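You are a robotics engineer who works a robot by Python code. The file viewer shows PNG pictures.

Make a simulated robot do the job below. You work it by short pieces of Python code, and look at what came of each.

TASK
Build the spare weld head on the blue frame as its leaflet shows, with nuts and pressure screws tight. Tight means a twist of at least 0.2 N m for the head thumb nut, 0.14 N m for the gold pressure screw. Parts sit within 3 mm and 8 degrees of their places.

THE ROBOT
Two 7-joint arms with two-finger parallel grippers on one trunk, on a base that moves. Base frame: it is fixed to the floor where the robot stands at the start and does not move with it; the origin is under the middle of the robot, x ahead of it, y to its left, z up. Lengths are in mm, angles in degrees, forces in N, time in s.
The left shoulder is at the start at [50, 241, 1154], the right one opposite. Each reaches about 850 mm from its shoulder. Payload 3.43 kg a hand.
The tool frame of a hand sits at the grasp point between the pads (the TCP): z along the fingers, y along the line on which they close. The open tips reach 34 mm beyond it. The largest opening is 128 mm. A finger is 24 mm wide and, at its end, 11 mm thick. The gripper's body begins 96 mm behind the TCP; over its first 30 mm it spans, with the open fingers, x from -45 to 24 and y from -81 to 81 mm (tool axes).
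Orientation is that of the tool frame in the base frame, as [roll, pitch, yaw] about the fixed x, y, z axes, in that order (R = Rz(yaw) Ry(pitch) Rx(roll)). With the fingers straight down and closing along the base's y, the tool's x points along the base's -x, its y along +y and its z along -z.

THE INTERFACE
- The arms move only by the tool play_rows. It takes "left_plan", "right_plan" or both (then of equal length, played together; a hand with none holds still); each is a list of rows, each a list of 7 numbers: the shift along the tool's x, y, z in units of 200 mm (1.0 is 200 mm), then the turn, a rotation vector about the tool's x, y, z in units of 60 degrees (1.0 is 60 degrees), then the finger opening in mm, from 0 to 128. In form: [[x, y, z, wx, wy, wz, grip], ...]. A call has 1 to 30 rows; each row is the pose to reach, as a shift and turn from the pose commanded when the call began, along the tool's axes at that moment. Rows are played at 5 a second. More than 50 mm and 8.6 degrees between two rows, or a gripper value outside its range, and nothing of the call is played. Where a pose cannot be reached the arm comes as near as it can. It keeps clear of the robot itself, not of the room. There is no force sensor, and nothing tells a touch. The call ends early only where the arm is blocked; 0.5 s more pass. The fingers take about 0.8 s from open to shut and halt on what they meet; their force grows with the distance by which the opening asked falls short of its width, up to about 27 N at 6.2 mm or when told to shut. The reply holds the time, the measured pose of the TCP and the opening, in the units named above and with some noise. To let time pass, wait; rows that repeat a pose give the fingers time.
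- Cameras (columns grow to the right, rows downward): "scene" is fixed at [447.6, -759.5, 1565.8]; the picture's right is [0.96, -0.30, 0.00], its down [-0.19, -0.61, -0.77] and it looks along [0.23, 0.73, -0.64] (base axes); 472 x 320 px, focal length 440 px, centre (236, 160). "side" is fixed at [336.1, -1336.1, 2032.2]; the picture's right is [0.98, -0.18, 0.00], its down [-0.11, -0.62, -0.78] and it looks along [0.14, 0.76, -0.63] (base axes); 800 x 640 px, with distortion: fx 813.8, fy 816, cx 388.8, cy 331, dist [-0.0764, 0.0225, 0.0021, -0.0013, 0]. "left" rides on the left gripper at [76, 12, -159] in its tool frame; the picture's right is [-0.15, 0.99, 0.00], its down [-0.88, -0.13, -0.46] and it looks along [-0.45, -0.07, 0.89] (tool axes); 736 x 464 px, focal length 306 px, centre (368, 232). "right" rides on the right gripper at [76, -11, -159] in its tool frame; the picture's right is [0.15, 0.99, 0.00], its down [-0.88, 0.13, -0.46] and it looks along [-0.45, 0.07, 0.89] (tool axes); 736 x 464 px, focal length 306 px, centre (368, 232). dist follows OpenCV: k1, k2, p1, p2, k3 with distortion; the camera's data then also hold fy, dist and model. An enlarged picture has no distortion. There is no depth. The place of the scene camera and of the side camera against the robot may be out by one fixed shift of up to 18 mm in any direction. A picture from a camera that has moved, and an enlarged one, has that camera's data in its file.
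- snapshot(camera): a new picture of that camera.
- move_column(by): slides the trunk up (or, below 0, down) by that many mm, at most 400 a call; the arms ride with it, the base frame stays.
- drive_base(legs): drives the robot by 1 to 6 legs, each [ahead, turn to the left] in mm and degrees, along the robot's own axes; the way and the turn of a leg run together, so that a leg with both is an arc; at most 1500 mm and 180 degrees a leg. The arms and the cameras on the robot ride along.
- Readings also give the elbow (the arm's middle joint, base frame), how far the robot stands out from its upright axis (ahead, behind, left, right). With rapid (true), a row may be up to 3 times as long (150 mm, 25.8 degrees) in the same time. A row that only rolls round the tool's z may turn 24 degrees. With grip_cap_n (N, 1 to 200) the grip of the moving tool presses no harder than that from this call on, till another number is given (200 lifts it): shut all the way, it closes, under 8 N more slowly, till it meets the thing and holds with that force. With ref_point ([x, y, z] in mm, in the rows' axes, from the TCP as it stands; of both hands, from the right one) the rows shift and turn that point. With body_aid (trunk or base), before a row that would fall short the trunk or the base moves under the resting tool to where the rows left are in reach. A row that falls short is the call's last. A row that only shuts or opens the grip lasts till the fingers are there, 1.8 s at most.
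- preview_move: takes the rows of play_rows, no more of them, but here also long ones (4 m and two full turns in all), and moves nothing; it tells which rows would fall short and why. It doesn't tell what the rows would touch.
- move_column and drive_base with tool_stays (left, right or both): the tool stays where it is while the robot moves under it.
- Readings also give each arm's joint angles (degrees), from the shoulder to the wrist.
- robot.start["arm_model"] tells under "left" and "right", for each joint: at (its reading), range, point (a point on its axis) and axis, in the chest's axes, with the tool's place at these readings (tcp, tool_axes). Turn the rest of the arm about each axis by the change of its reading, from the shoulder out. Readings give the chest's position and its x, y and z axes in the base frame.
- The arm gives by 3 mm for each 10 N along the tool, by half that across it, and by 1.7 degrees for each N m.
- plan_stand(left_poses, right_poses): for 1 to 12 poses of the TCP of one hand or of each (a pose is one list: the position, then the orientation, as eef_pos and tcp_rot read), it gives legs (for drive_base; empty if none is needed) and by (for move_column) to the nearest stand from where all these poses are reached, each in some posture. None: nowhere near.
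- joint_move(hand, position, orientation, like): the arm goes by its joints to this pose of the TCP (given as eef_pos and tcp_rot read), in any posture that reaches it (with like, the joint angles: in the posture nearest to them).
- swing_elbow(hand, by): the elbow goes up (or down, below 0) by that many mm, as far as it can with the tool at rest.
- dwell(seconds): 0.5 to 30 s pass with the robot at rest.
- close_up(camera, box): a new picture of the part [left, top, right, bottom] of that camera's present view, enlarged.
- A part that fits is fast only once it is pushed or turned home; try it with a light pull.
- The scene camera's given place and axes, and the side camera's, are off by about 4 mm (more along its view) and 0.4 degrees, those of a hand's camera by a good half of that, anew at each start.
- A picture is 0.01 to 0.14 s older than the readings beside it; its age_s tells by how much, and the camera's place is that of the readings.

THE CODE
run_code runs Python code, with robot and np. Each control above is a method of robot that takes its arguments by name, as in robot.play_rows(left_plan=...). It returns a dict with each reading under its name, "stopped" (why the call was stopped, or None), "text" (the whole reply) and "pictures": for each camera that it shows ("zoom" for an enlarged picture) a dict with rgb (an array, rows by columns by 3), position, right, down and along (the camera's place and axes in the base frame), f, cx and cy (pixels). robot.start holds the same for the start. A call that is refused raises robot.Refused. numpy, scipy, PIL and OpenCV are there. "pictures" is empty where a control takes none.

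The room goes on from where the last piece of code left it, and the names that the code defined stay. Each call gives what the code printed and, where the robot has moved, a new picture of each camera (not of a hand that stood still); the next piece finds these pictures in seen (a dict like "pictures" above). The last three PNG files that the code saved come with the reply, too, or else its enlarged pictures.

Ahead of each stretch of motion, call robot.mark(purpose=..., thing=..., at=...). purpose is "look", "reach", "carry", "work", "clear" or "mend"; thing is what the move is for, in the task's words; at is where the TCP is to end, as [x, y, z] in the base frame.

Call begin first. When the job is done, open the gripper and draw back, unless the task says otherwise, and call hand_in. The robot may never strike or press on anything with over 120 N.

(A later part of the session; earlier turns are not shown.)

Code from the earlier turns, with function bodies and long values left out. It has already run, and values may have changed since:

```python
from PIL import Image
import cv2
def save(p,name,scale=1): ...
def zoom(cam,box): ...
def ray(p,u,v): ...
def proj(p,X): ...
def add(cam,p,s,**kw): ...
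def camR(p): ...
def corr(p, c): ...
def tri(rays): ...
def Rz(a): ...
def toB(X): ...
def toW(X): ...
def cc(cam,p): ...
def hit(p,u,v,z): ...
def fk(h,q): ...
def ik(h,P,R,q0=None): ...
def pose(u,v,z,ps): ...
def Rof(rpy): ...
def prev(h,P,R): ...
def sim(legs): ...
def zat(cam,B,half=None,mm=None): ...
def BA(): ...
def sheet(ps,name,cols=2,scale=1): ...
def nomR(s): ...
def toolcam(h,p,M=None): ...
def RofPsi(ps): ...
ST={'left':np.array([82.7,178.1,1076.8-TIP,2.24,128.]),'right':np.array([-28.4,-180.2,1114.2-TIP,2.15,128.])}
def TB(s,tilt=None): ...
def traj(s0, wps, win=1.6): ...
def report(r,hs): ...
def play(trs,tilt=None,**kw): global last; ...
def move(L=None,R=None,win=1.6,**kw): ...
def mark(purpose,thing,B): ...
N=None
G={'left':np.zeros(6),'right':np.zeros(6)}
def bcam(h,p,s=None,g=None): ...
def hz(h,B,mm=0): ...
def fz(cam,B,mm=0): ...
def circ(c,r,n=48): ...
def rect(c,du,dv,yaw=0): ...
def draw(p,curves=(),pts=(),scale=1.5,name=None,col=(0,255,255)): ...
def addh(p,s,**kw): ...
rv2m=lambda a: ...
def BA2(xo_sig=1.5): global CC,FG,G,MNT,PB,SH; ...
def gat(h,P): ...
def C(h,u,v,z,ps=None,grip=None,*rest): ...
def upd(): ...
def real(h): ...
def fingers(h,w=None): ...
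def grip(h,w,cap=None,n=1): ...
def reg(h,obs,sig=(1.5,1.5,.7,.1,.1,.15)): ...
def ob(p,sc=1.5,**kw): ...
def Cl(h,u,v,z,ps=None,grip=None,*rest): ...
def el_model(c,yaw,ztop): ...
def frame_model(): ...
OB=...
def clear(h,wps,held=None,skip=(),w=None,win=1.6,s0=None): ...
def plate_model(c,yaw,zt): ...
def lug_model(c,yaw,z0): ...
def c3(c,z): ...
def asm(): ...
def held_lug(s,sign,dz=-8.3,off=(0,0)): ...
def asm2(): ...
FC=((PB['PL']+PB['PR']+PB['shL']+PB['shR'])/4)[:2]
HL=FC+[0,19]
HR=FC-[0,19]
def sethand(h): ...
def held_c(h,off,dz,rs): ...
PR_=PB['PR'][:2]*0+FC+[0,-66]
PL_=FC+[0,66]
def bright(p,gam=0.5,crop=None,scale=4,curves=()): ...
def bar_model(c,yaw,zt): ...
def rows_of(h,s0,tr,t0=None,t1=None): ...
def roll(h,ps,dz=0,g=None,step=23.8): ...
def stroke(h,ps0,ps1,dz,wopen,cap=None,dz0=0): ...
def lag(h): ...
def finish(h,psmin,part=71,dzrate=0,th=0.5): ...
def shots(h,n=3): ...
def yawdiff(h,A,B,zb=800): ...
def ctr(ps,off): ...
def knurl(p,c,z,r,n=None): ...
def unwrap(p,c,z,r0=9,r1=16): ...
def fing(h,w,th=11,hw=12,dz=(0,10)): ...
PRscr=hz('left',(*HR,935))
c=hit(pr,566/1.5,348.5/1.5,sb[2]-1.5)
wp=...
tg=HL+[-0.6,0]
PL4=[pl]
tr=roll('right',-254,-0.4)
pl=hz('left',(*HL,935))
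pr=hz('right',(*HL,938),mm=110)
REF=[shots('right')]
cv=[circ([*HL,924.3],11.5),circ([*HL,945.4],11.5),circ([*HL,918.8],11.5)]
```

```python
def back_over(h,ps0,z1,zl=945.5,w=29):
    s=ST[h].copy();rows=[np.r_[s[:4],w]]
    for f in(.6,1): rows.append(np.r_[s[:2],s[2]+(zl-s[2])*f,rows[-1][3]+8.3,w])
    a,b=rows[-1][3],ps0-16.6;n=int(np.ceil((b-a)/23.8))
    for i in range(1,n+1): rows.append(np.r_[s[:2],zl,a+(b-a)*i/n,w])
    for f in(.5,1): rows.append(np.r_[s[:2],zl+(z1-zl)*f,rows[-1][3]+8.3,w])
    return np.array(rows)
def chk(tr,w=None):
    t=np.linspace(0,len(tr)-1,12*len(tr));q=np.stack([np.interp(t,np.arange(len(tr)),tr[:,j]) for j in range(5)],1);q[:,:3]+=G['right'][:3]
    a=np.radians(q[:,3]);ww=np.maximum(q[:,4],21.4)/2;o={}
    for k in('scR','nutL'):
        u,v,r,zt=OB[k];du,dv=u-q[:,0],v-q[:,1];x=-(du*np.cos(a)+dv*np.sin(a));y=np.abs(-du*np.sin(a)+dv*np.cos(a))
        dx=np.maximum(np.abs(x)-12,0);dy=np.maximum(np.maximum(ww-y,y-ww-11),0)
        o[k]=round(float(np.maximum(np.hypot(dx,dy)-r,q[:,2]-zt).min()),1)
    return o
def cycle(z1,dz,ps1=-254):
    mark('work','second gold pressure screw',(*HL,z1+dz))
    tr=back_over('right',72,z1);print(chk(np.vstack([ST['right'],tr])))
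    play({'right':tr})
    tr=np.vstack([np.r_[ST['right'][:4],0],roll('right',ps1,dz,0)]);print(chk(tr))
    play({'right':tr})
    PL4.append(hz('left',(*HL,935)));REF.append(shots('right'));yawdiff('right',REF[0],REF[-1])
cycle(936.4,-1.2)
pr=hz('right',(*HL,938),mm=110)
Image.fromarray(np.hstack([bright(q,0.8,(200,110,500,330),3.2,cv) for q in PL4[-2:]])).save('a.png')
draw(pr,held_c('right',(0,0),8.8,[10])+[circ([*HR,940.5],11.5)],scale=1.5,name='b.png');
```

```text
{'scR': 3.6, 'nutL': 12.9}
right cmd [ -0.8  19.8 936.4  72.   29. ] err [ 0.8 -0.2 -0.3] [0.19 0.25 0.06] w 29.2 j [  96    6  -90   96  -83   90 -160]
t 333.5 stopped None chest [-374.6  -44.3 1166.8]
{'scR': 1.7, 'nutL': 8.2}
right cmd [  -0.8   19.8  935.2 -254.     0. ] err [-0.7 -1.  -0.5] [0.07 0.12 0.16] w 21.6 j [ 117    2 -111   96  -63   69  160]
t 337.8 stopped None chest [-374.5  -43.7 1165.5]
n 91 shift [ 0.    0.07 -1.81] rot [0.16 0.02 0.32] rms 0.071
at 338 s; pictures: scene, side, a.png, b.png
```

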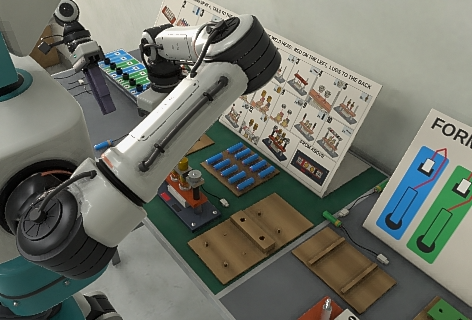

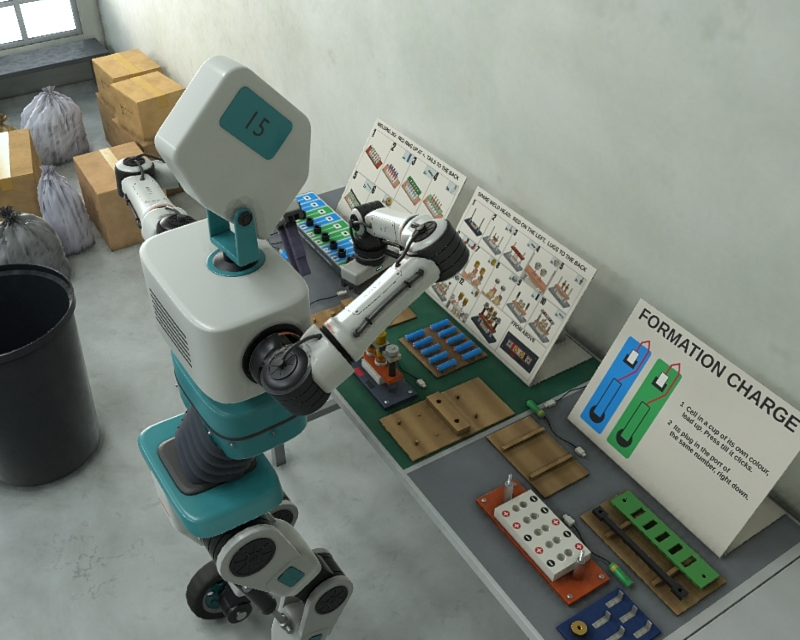

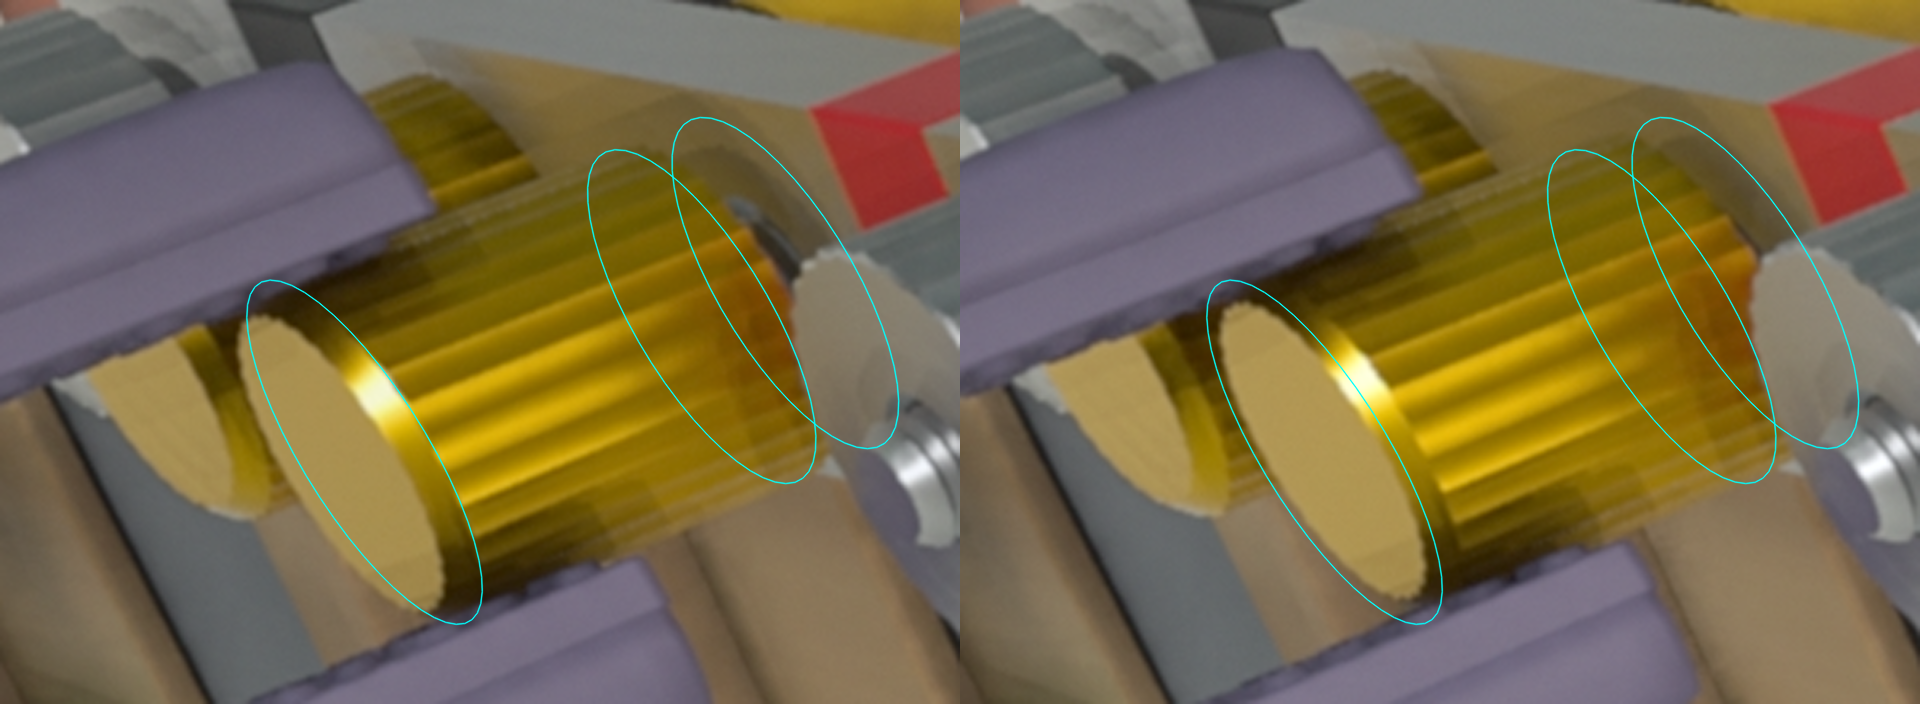

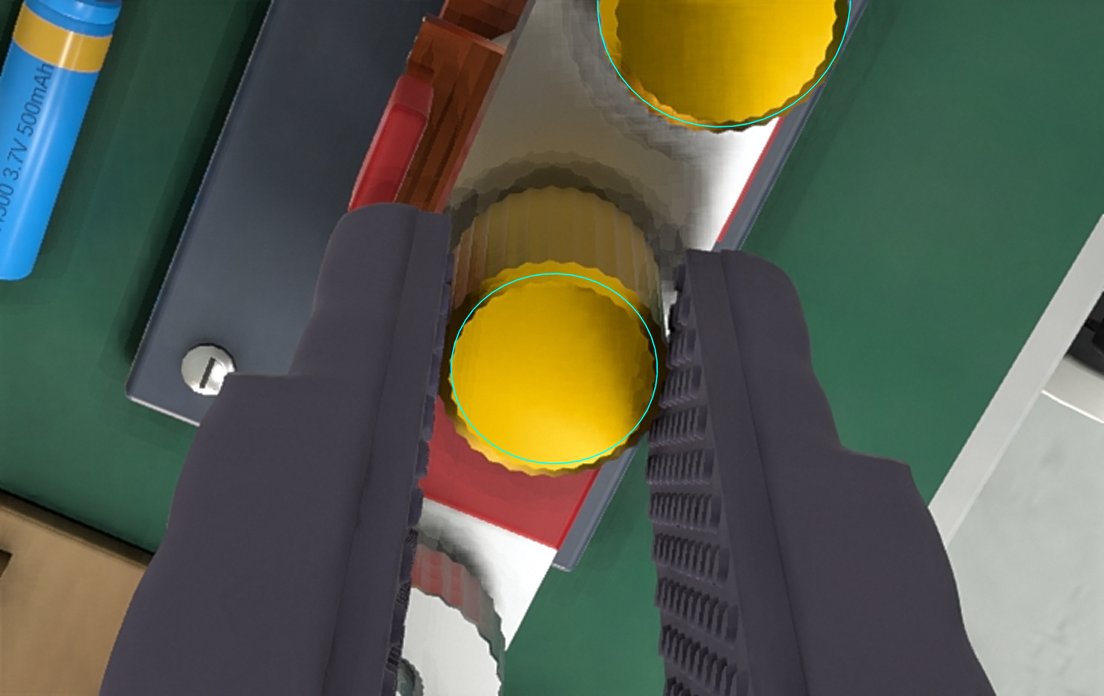

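```python
cycle(935.2,-1.3)
cycle(934.0,-0.8)
for R_ in REF[:-1]: yawdiff('right',R_,REF[-1])
pr=hz('right',(*HL,938),mm=110)
Image.fromarray(np.hstack([bright(q,0.8,(230,110,470,330),2.7,cv) for q in PL4[-3:]])).save('a.png')
draw(pr,held_c('right',(0,0),8.8,[10])+[circ([*HR,940.5],11.5)],scale=1.5,name='b.png');
```

```text
{'scR': 3.6, 'nutL': 12.8}
right cmd [ -0.8  19.8 935.2  72.   29. ] err [-0.7 -1.1 -0.1] [ 0.06  0.19 -0.04] w 28.7 j [  95    5  -88   96  -85   92 -159]
t 342.8 stopped None chest [-374.4  -44.3 1166.8]
{'scR': 1.7, 'nutL': 8.2}
right cmd [  -0.8   19.8  933.9 -254.     0. ] err [-0.3 -0.2  0.4] [-0.03  0.1  -0.24] w 21.3 j [ 114    3 -107   96  -67   73  162]
t 346.7 stopped None chest [-374.6  -44.3 1165.2]
n 92 shift [ 0.12 -0.13 -2.84] rot [ 0.09 -0.    0.04] rms 0.094
{'scR': 3.6, 'nutL': 12.8}
right cmd [ -0.8  19.8 934.   72.   29. ] err [-0.5  0.1  0.3] [-0.06  0.13  0.26] w 29.5 j [  94    5  -87   96  -85   93 -159]
t 351.3 stopped None chest [-374.7  -44.3 1165.5]
{'scR': 1.7, 'nutL': 8.2}
right cmd [  -0.8   19.8  933.2 -254.     0. ] err [-0.1 -0.5  0.7] [-0.03  0.1   0.16] w 21.6 j [ 110    4 -104   96  -71   76  163]
t 355.2 stopped None chest [-374.7  -44.3 1165.1]
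n 92 shift [ 0.14 -0.31 -3.31] rot [-0.01  0.01  0.4 ] rms 0.128
n 92 shift [ 0.14 -0.31 -3.31] rot [-0.01  0.01  0.4 ] rms 0.128
n 91 shift [ 0.23 -0.35 -1.38] rot [-0.18  0.04  0.07] rms 0.119
n 81 shift [-0.04 -0.16 -0.43] rot [-0.12 -0.01  0.36] rms 0.12
at 355 s; pictures: scene, side, a.png, b.png
```

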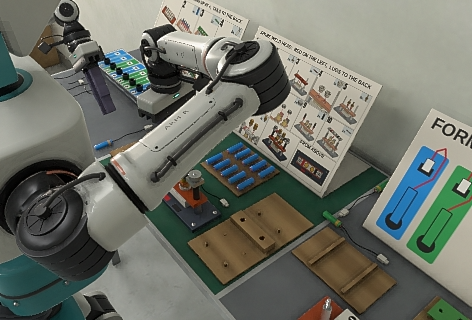

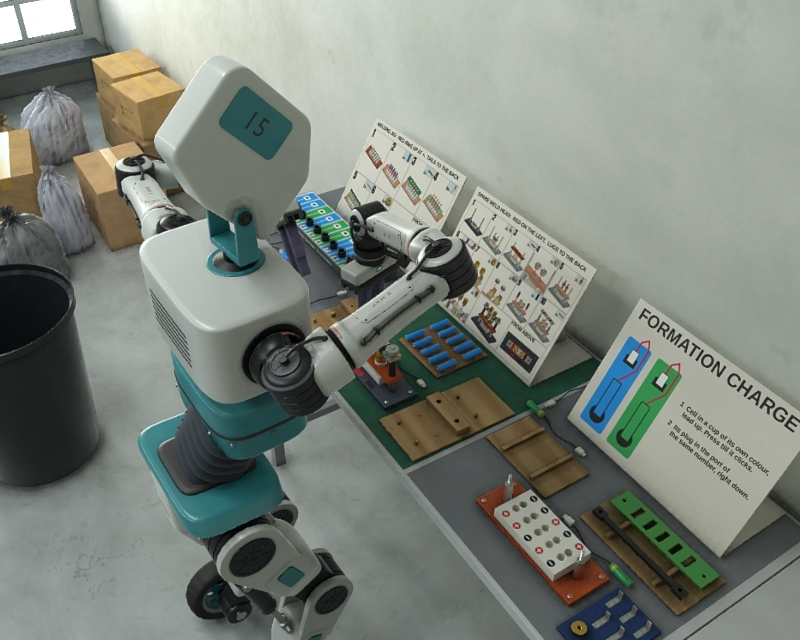

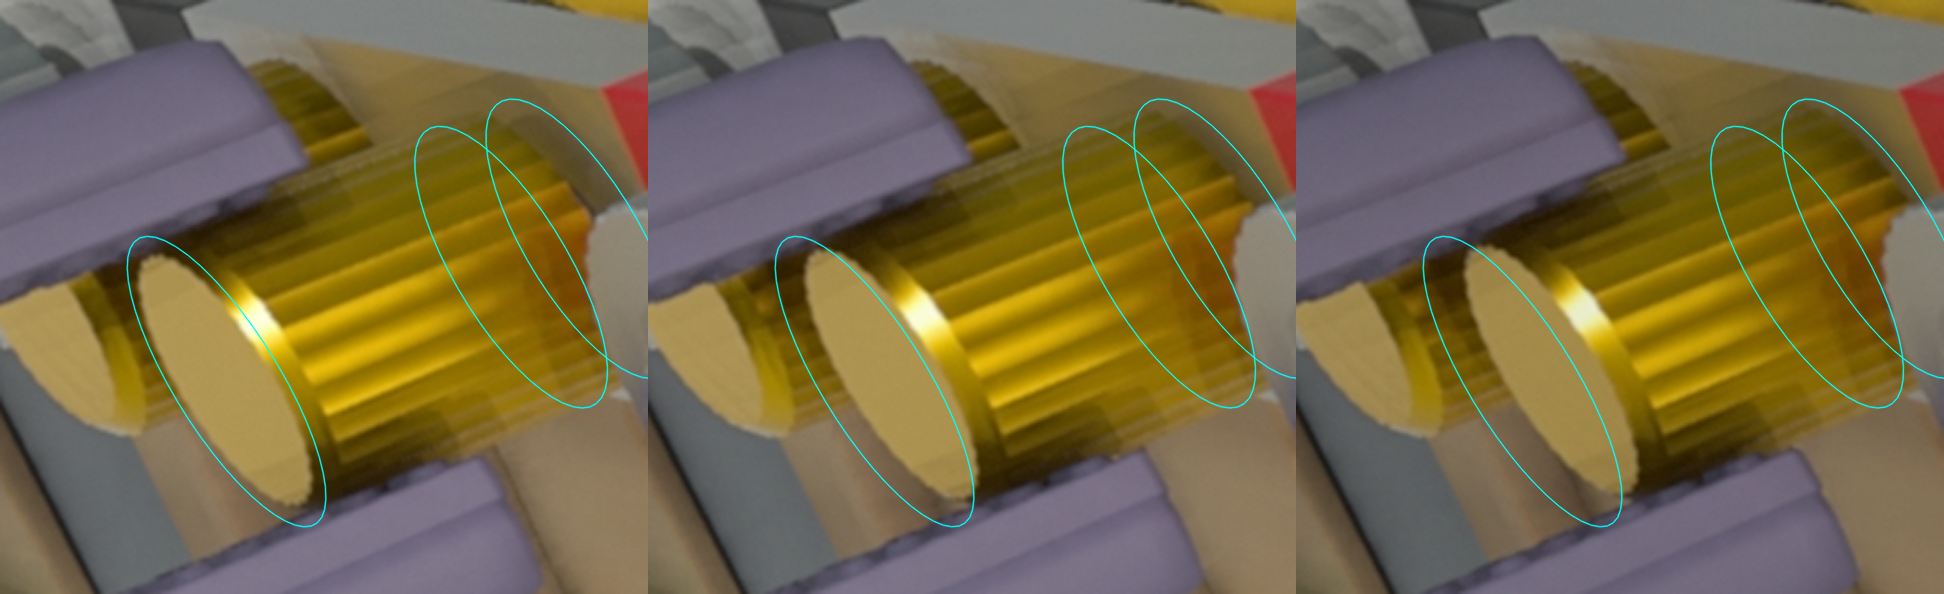

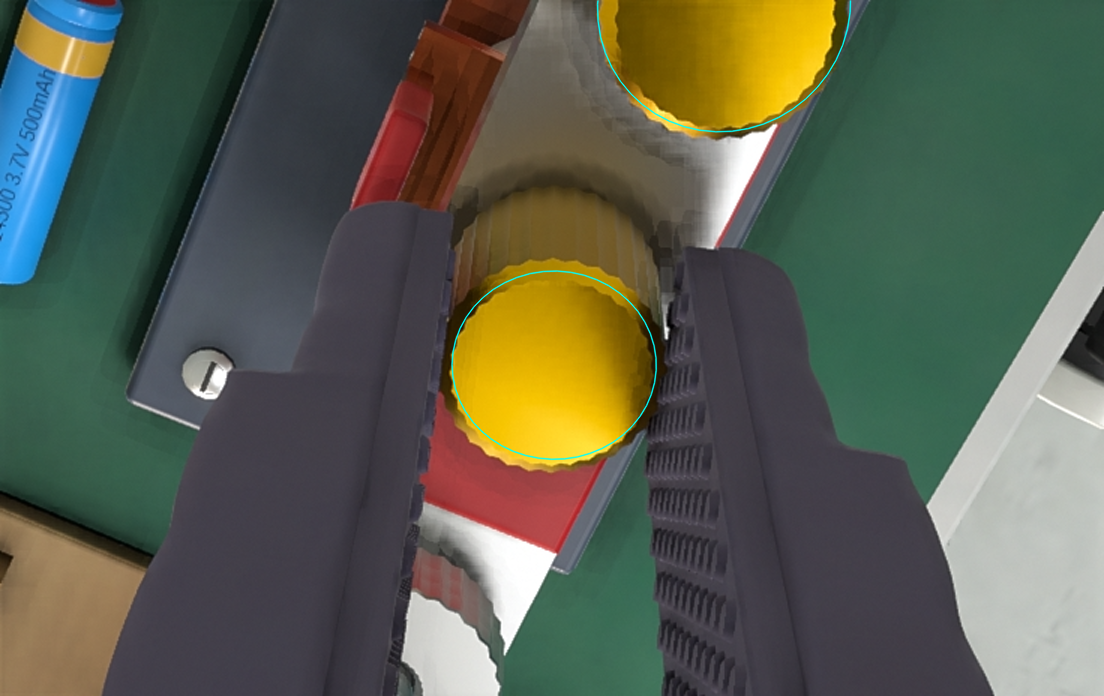

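```python
mark('clear','second gold pressure screw',(*HL,933.3))
grip('right',32)
x=yawdiff('right',REF[-1],shots('right'));print('N m',-x[5]/1.7)
pl=hz('left',(*HL,935));pl2=hz('left',(*HR,935))
cv=[circ([*H,z],r) for H in(HL,HR) for z,r in((941.8,10),(919.3,11.5))]
draw(pl,cv,scale=1.8,name='a.png')
Image.fromarray(np.hstack([bright(q,0.7,(280,130,500,320),4) for q in (PRscr,pl2)])).save('b.png')
```

```text
right cmd [  -0.8   19.8  933.2 -254.    32. ] err [-0.1 -0.4  0.7] [-0.03  0.1   0.16] w 31.5 j [ 110    4 -104   96  -71   76  163]
t 356.0 stopped None chest [-374.7  -44.3 1165.1]
n 86 shift [-0.03  0.01 -0.08] rot [ 0.02 -0.06 -0.02] rms 0.058
N m 0.010685997140141436
at 356 s; pictures: scene, right, side, a.png, b.png
```

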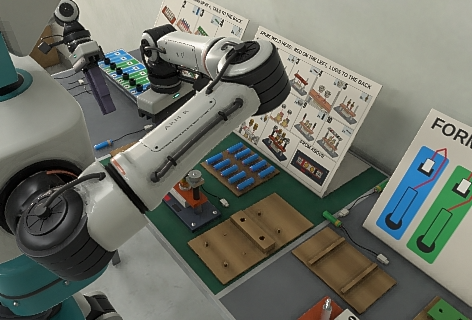

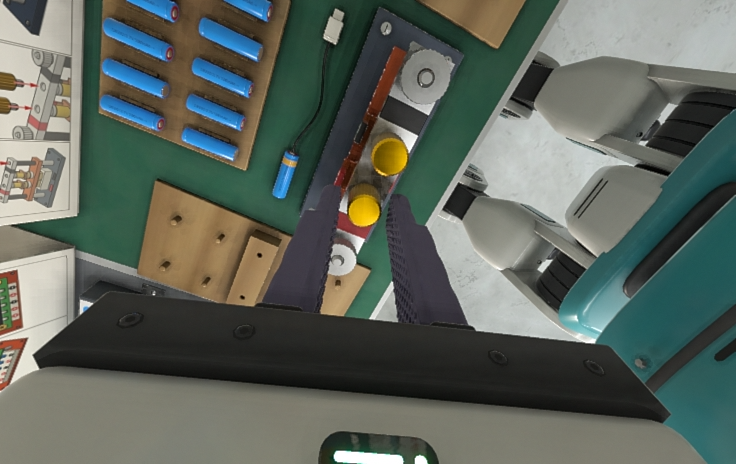

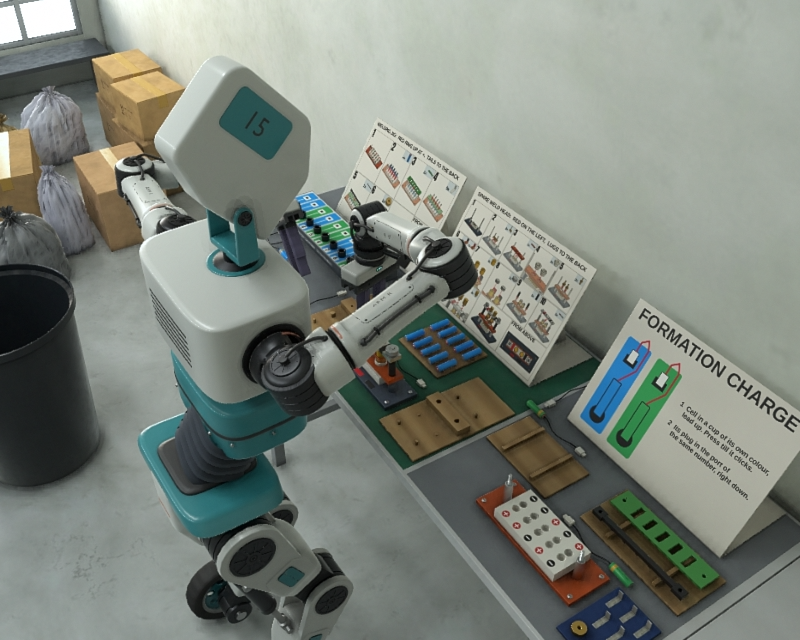

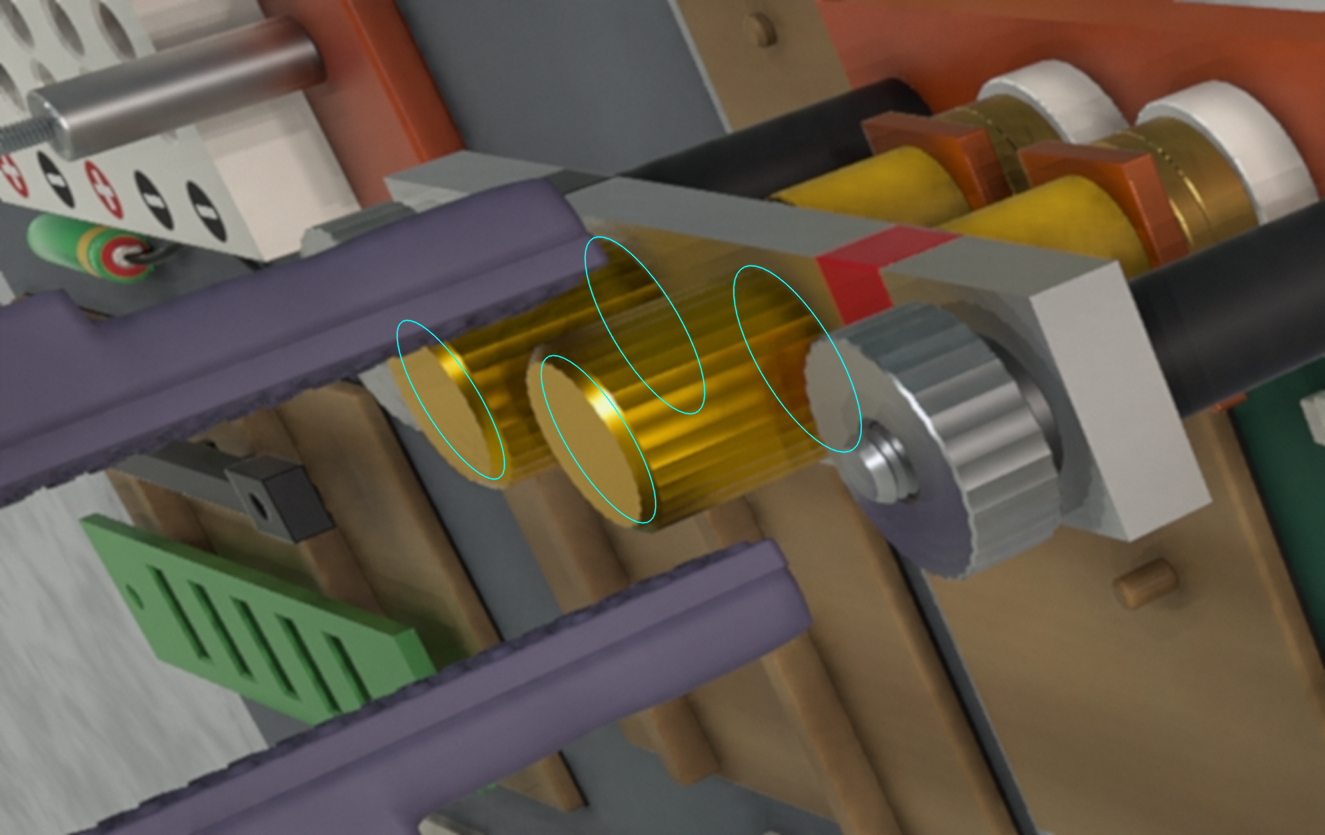

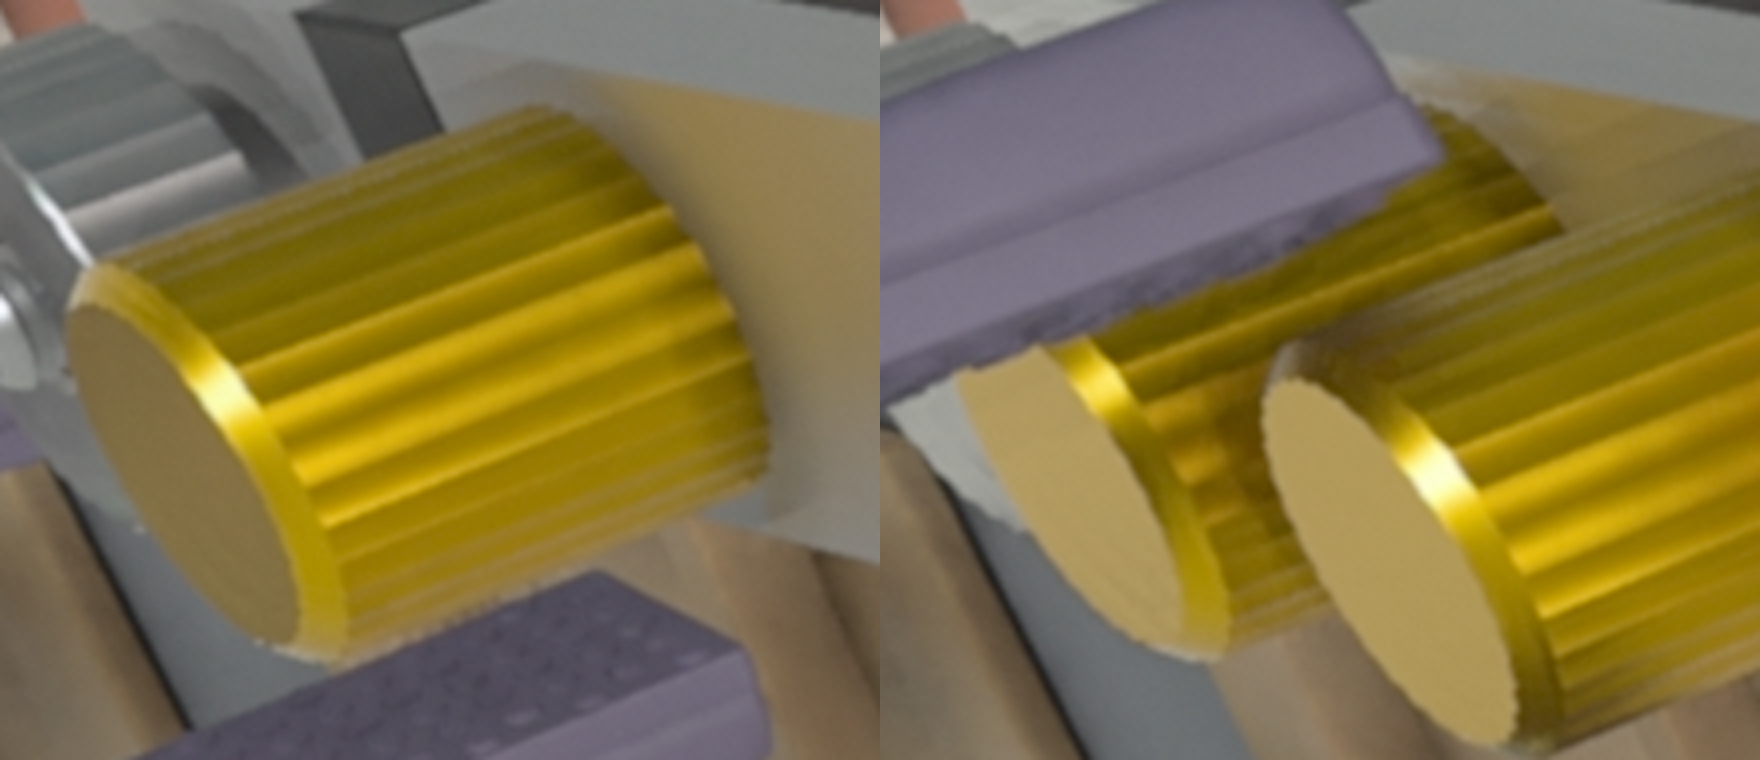

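```python
q0=hz('left',(*HL,935))
mark('work','second gold pressure screw',(*HL,933.3))
tr=roll('right',-227,0,28,step=14);keep=ST['right'];ST['right']=tr[-1]
tr=np.vstack([tr,np.r_[tr[-1][:4],0],roll('right',-245,0,0)]);ST['right']=keep
print(chk(np.vstack([ST['right'],tr])))
play({'right':tr})
A=shots('right');q1=hz('left',(*HL,935));yawdiff('right',REF[-1],A)
Image.fromarray(np.hstack([bright(q,0.7,(270,130,490,320),4) for q in (q0,q1)])).save('b.png')
```

```text
{'scR': 4.4, 'nutL': 9.6}
right cmd [  -0.8   19.8  933.2 -245.     0. ] err [-0.8 -1.   0. ] [ 0.13 -0.05  0.56] w 21.7 j [ 109    4 -103   96  -72   77  154]
t 358.0 stopped None chest [-374.8  -44.2 1165.1]
n 89 shift [ 87.47 -44.73  -4.94] rot [18.66 34.38  7.26] rms 7.41
at 358 s; pictures: scene, right, side, b.png
```

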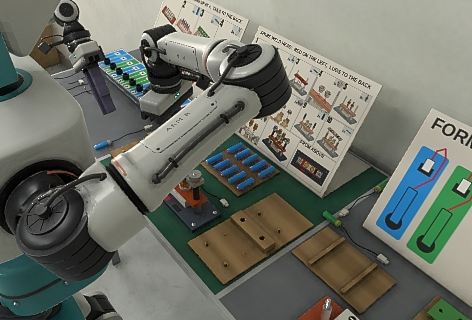

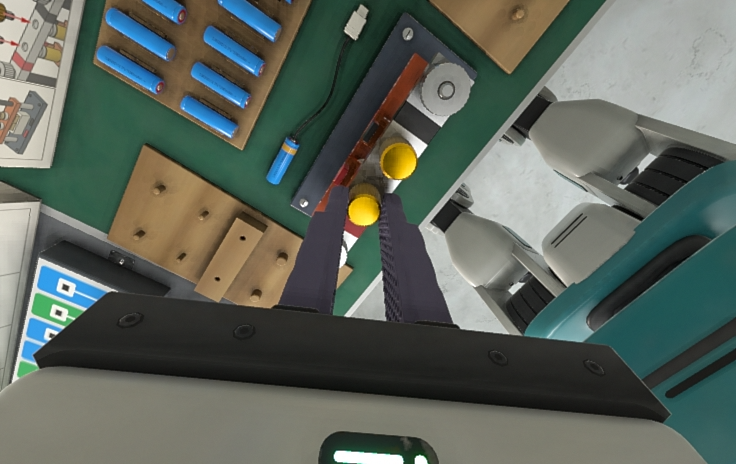

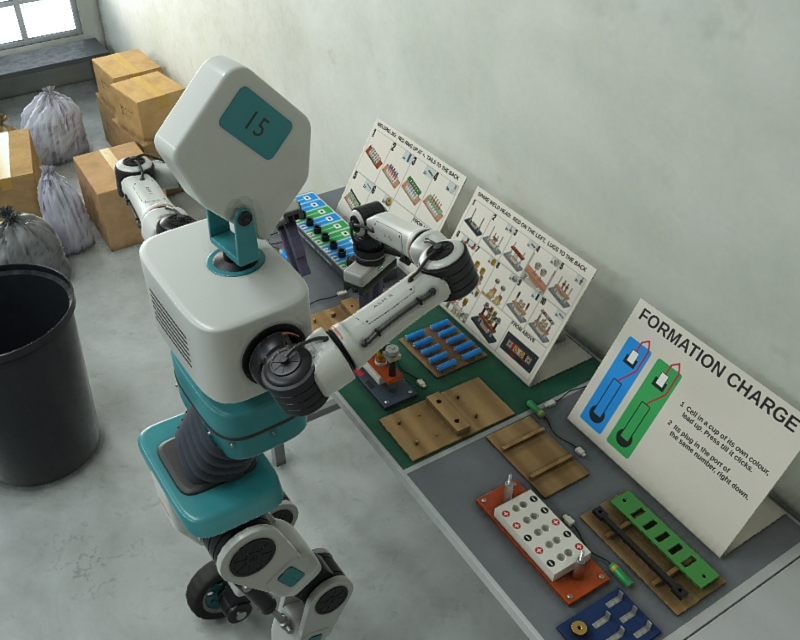

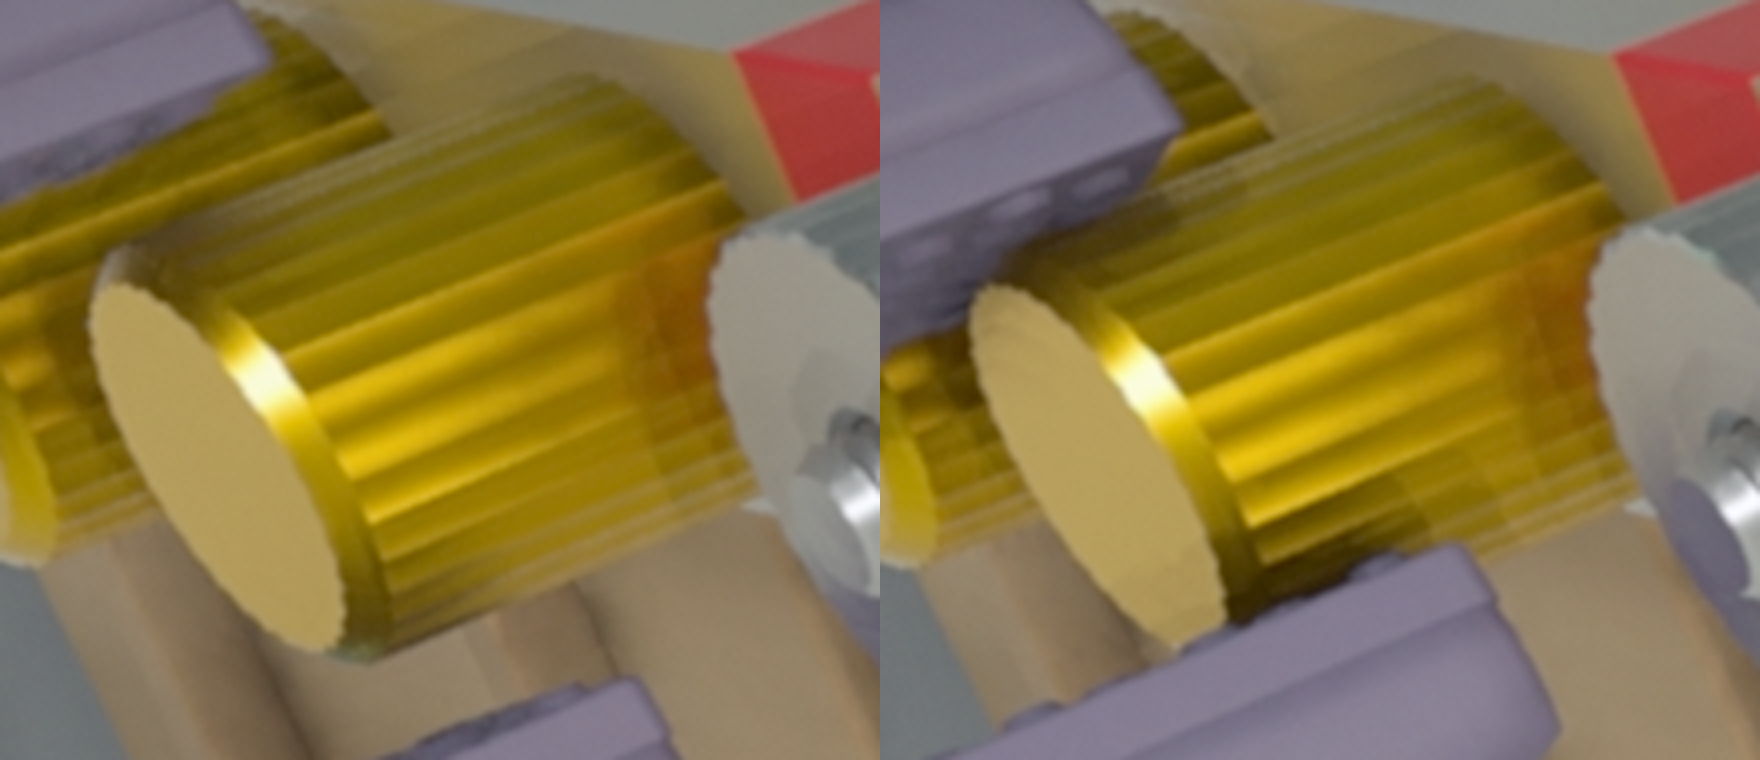

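```python
mark('clear','second gold pressure screw',(*HL,933.3))
grip('right',30)
x=yawdiff('right',A,shots('right'));print('N m',-x[5]/1.7)
```

```text
right cmd [  -0.8   19.8  933.2 -245.    30. ] err [-0.8 -1.  -0.1] [ 0.08 -0.18 -0.04] w 29.8 j [ 109    4 -103   96  -72   77  155]
t 358.7 stopped None chest [-374.7  -44.3 1165.1]
n 73 shift [-0.26 -0.03 -0.21] rot [-0.01 -0.06 -0.6 ] rms 0.111
N m 0.3546416984471083
at 359 s; pictures: scene, right, side
```

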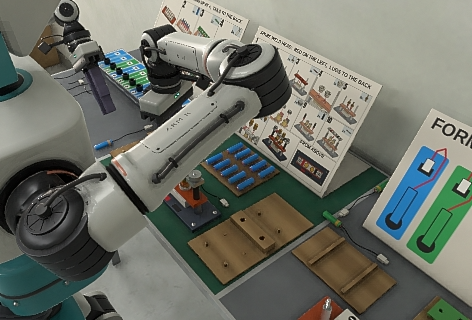

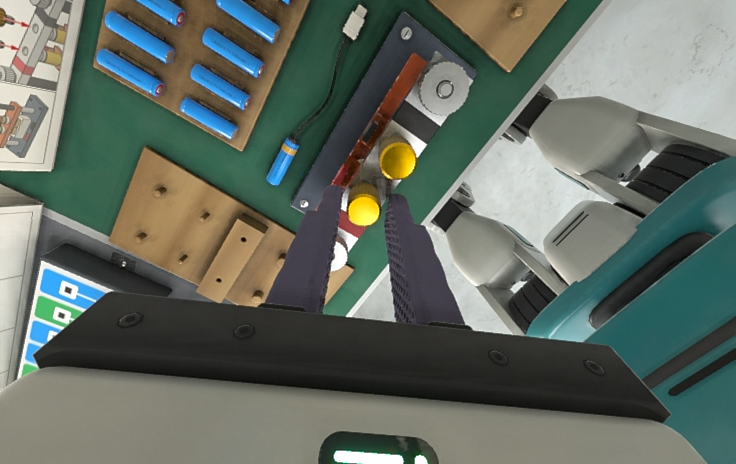

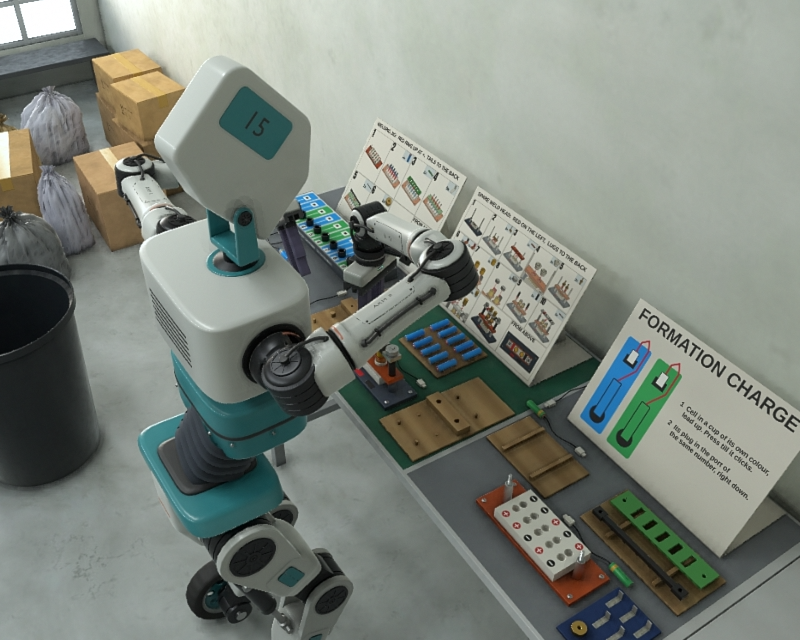

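```python
OB['scL']=(*HL,11.5,942)
wp=[(N,N,958,-240,30,12),(0,-80,975,-200,70,30),(0,-230,950,-150,70,30)]
clear('right',wp)
mark('clear','weld head',(0,-230,950))
move(R=wp,L=[(N,N,N,N,70,30,6)]);sethand('right');sethand('left')
p1=fz('scene',(*FC,875));p2=fz('side',(*FC,875));p3=hz('left',(*FC,885),mm=260)
draw(p1,scale=2.2,name='a.png');draw(p2,scale=1.4,name='b.png');draw(p3,scale=1.6,name='c.png');
```

```text
rows 15 near {'bar4': 14.3, 'bar5': 14.3, 'bar6': 14.3, 'bar7': 14.3, 'bar8': 14.3, 'bar9': 14.3, 'scR': 8.4, 'scL': 3.3}
left cmd [-30. 290. 915.   0.  70.] err [-0.3  0.7 -0.4] [0.   0.   0.06] w 69.3 j [ 76  90 -81 108 123 -77  10]
right cmd [   0. -230.  950. -150.   70.] err [-0.1  0.5  1.4] [-0.04 -0.14  0.16] w 70.0 j [106  53 -96 124 -79  90  42]
t 362.2 stopped None chest [-374.7  -44.4 1164.9]
at 362 s; pictures: scene, right, left, side, a.png, b.png, c.png
```

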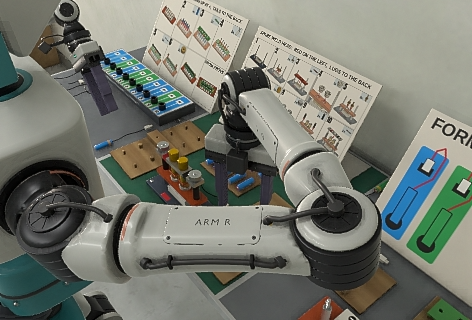

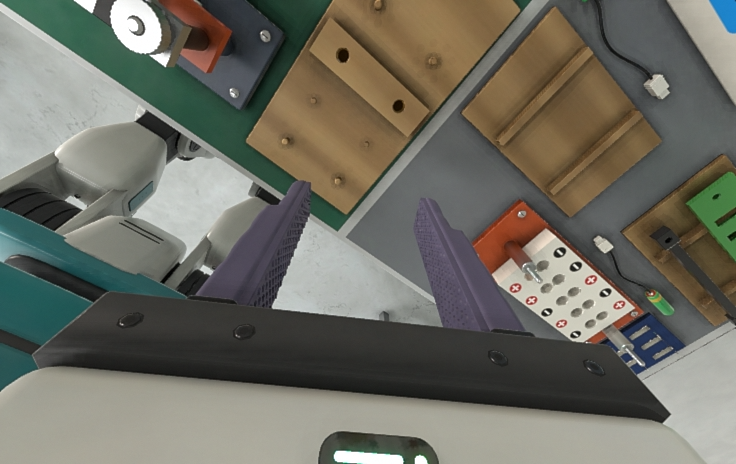

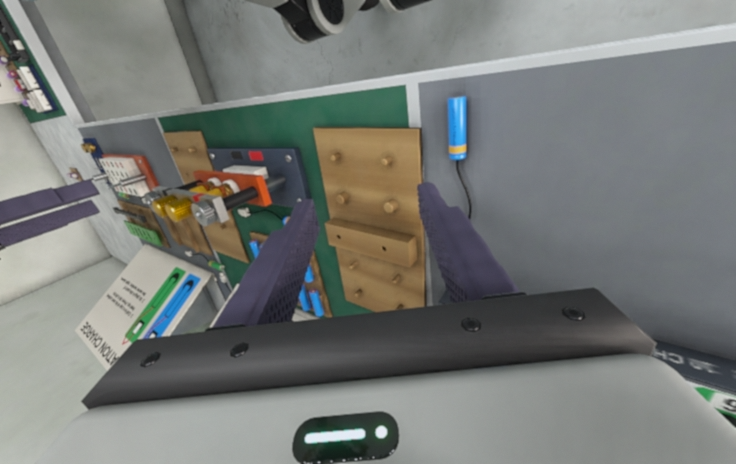

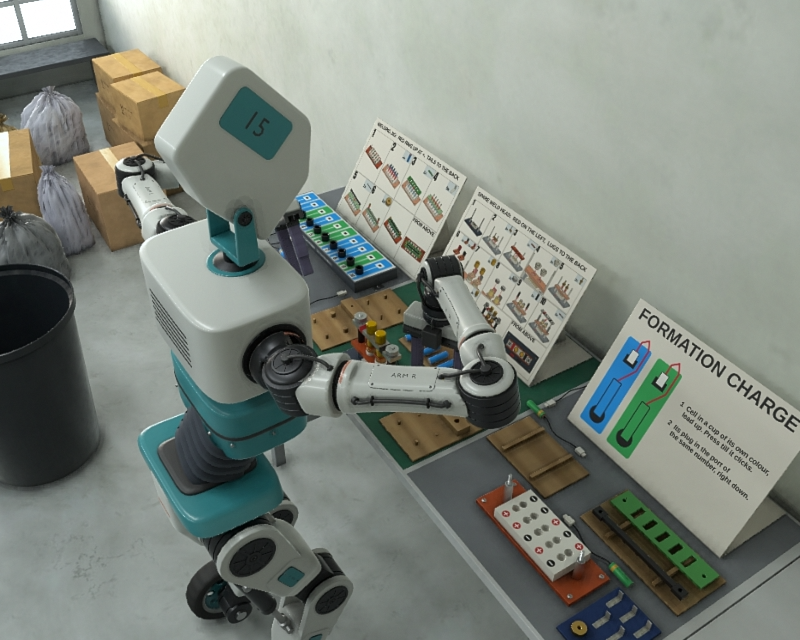

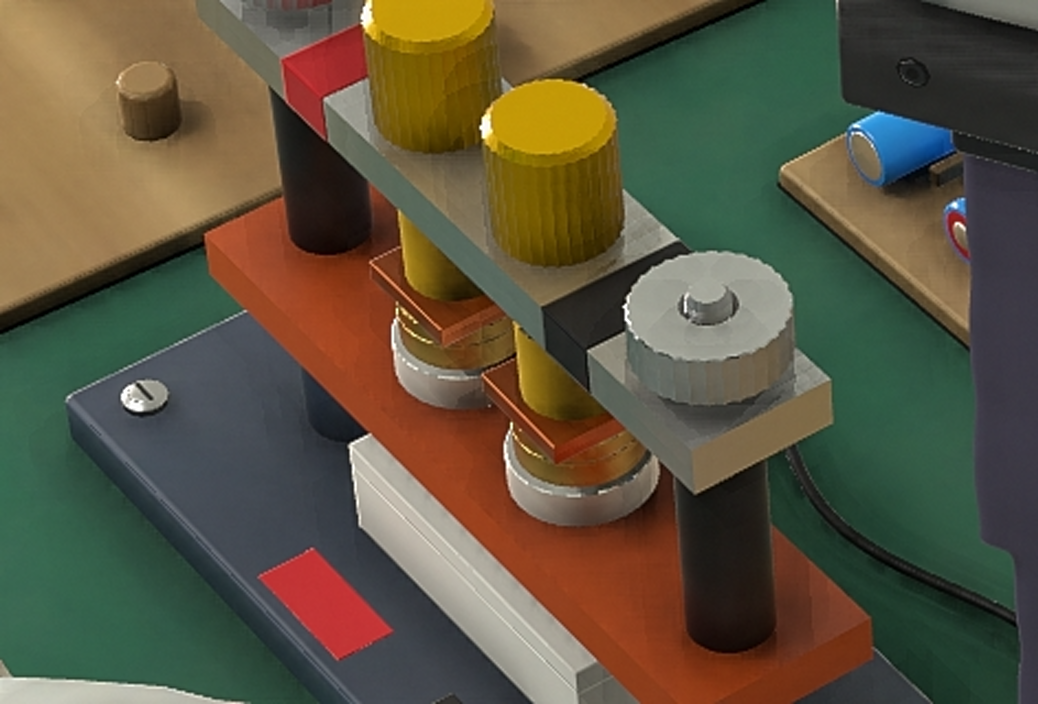

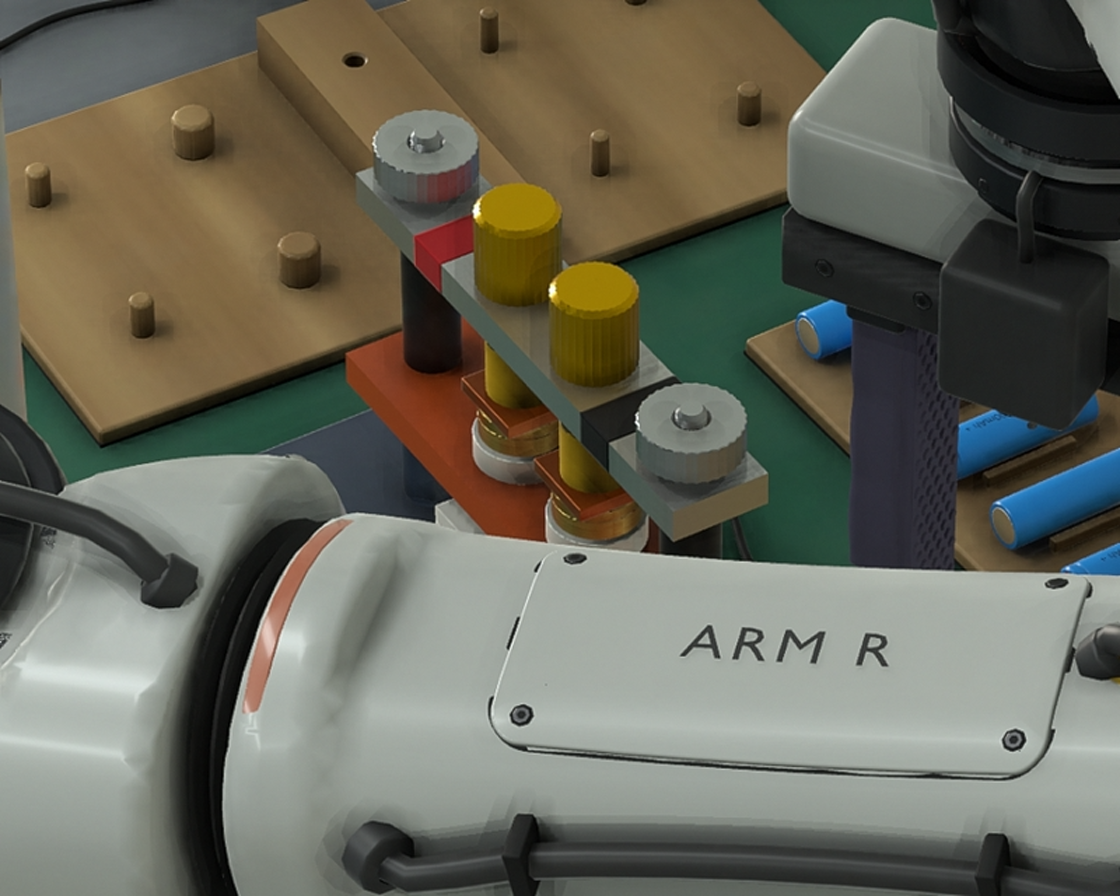

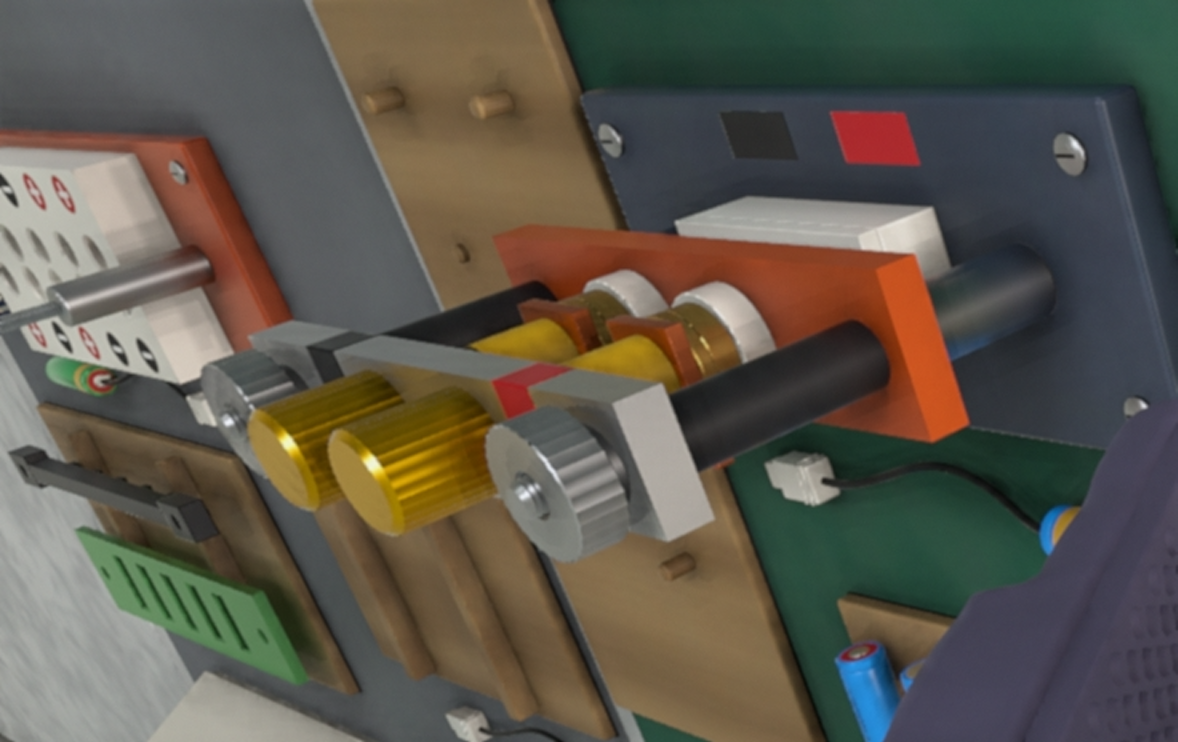

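```python
p2=fz('side',(*FC,915))
cv=[circ([*H,942.3],10) for H in(HL,HR)]+[circ([*P,932.5],13.5) for P in(PL_,PR_)]+bar_model(FC,0,918.8)[:1]
draw(p2,cv,scale=1.6,name='a.png')
s0=robot.start['pictures']['side']['rgb'];s1=robot.snapshot(camera='side')['pictures']['side']['rgb']
Image.fromarray(cv2.resize(np.hstack([s0[110:640,270:800],s1[110:640,270:800]]),None,fx=1.7,fy=1.7,interpolation=cv2.INTER_CUBIC)).save('b.png')
z=zoom('side',[440,180,610,390]);Image.fromarray(cv2.resize(z['rgb'],None,fx=1.8,fy=1.8,interpolation=cv2.INTER_CUBIC)).save('c.png')
```

```text
at 362 s; pictures: a.png, b.png, c.png
```

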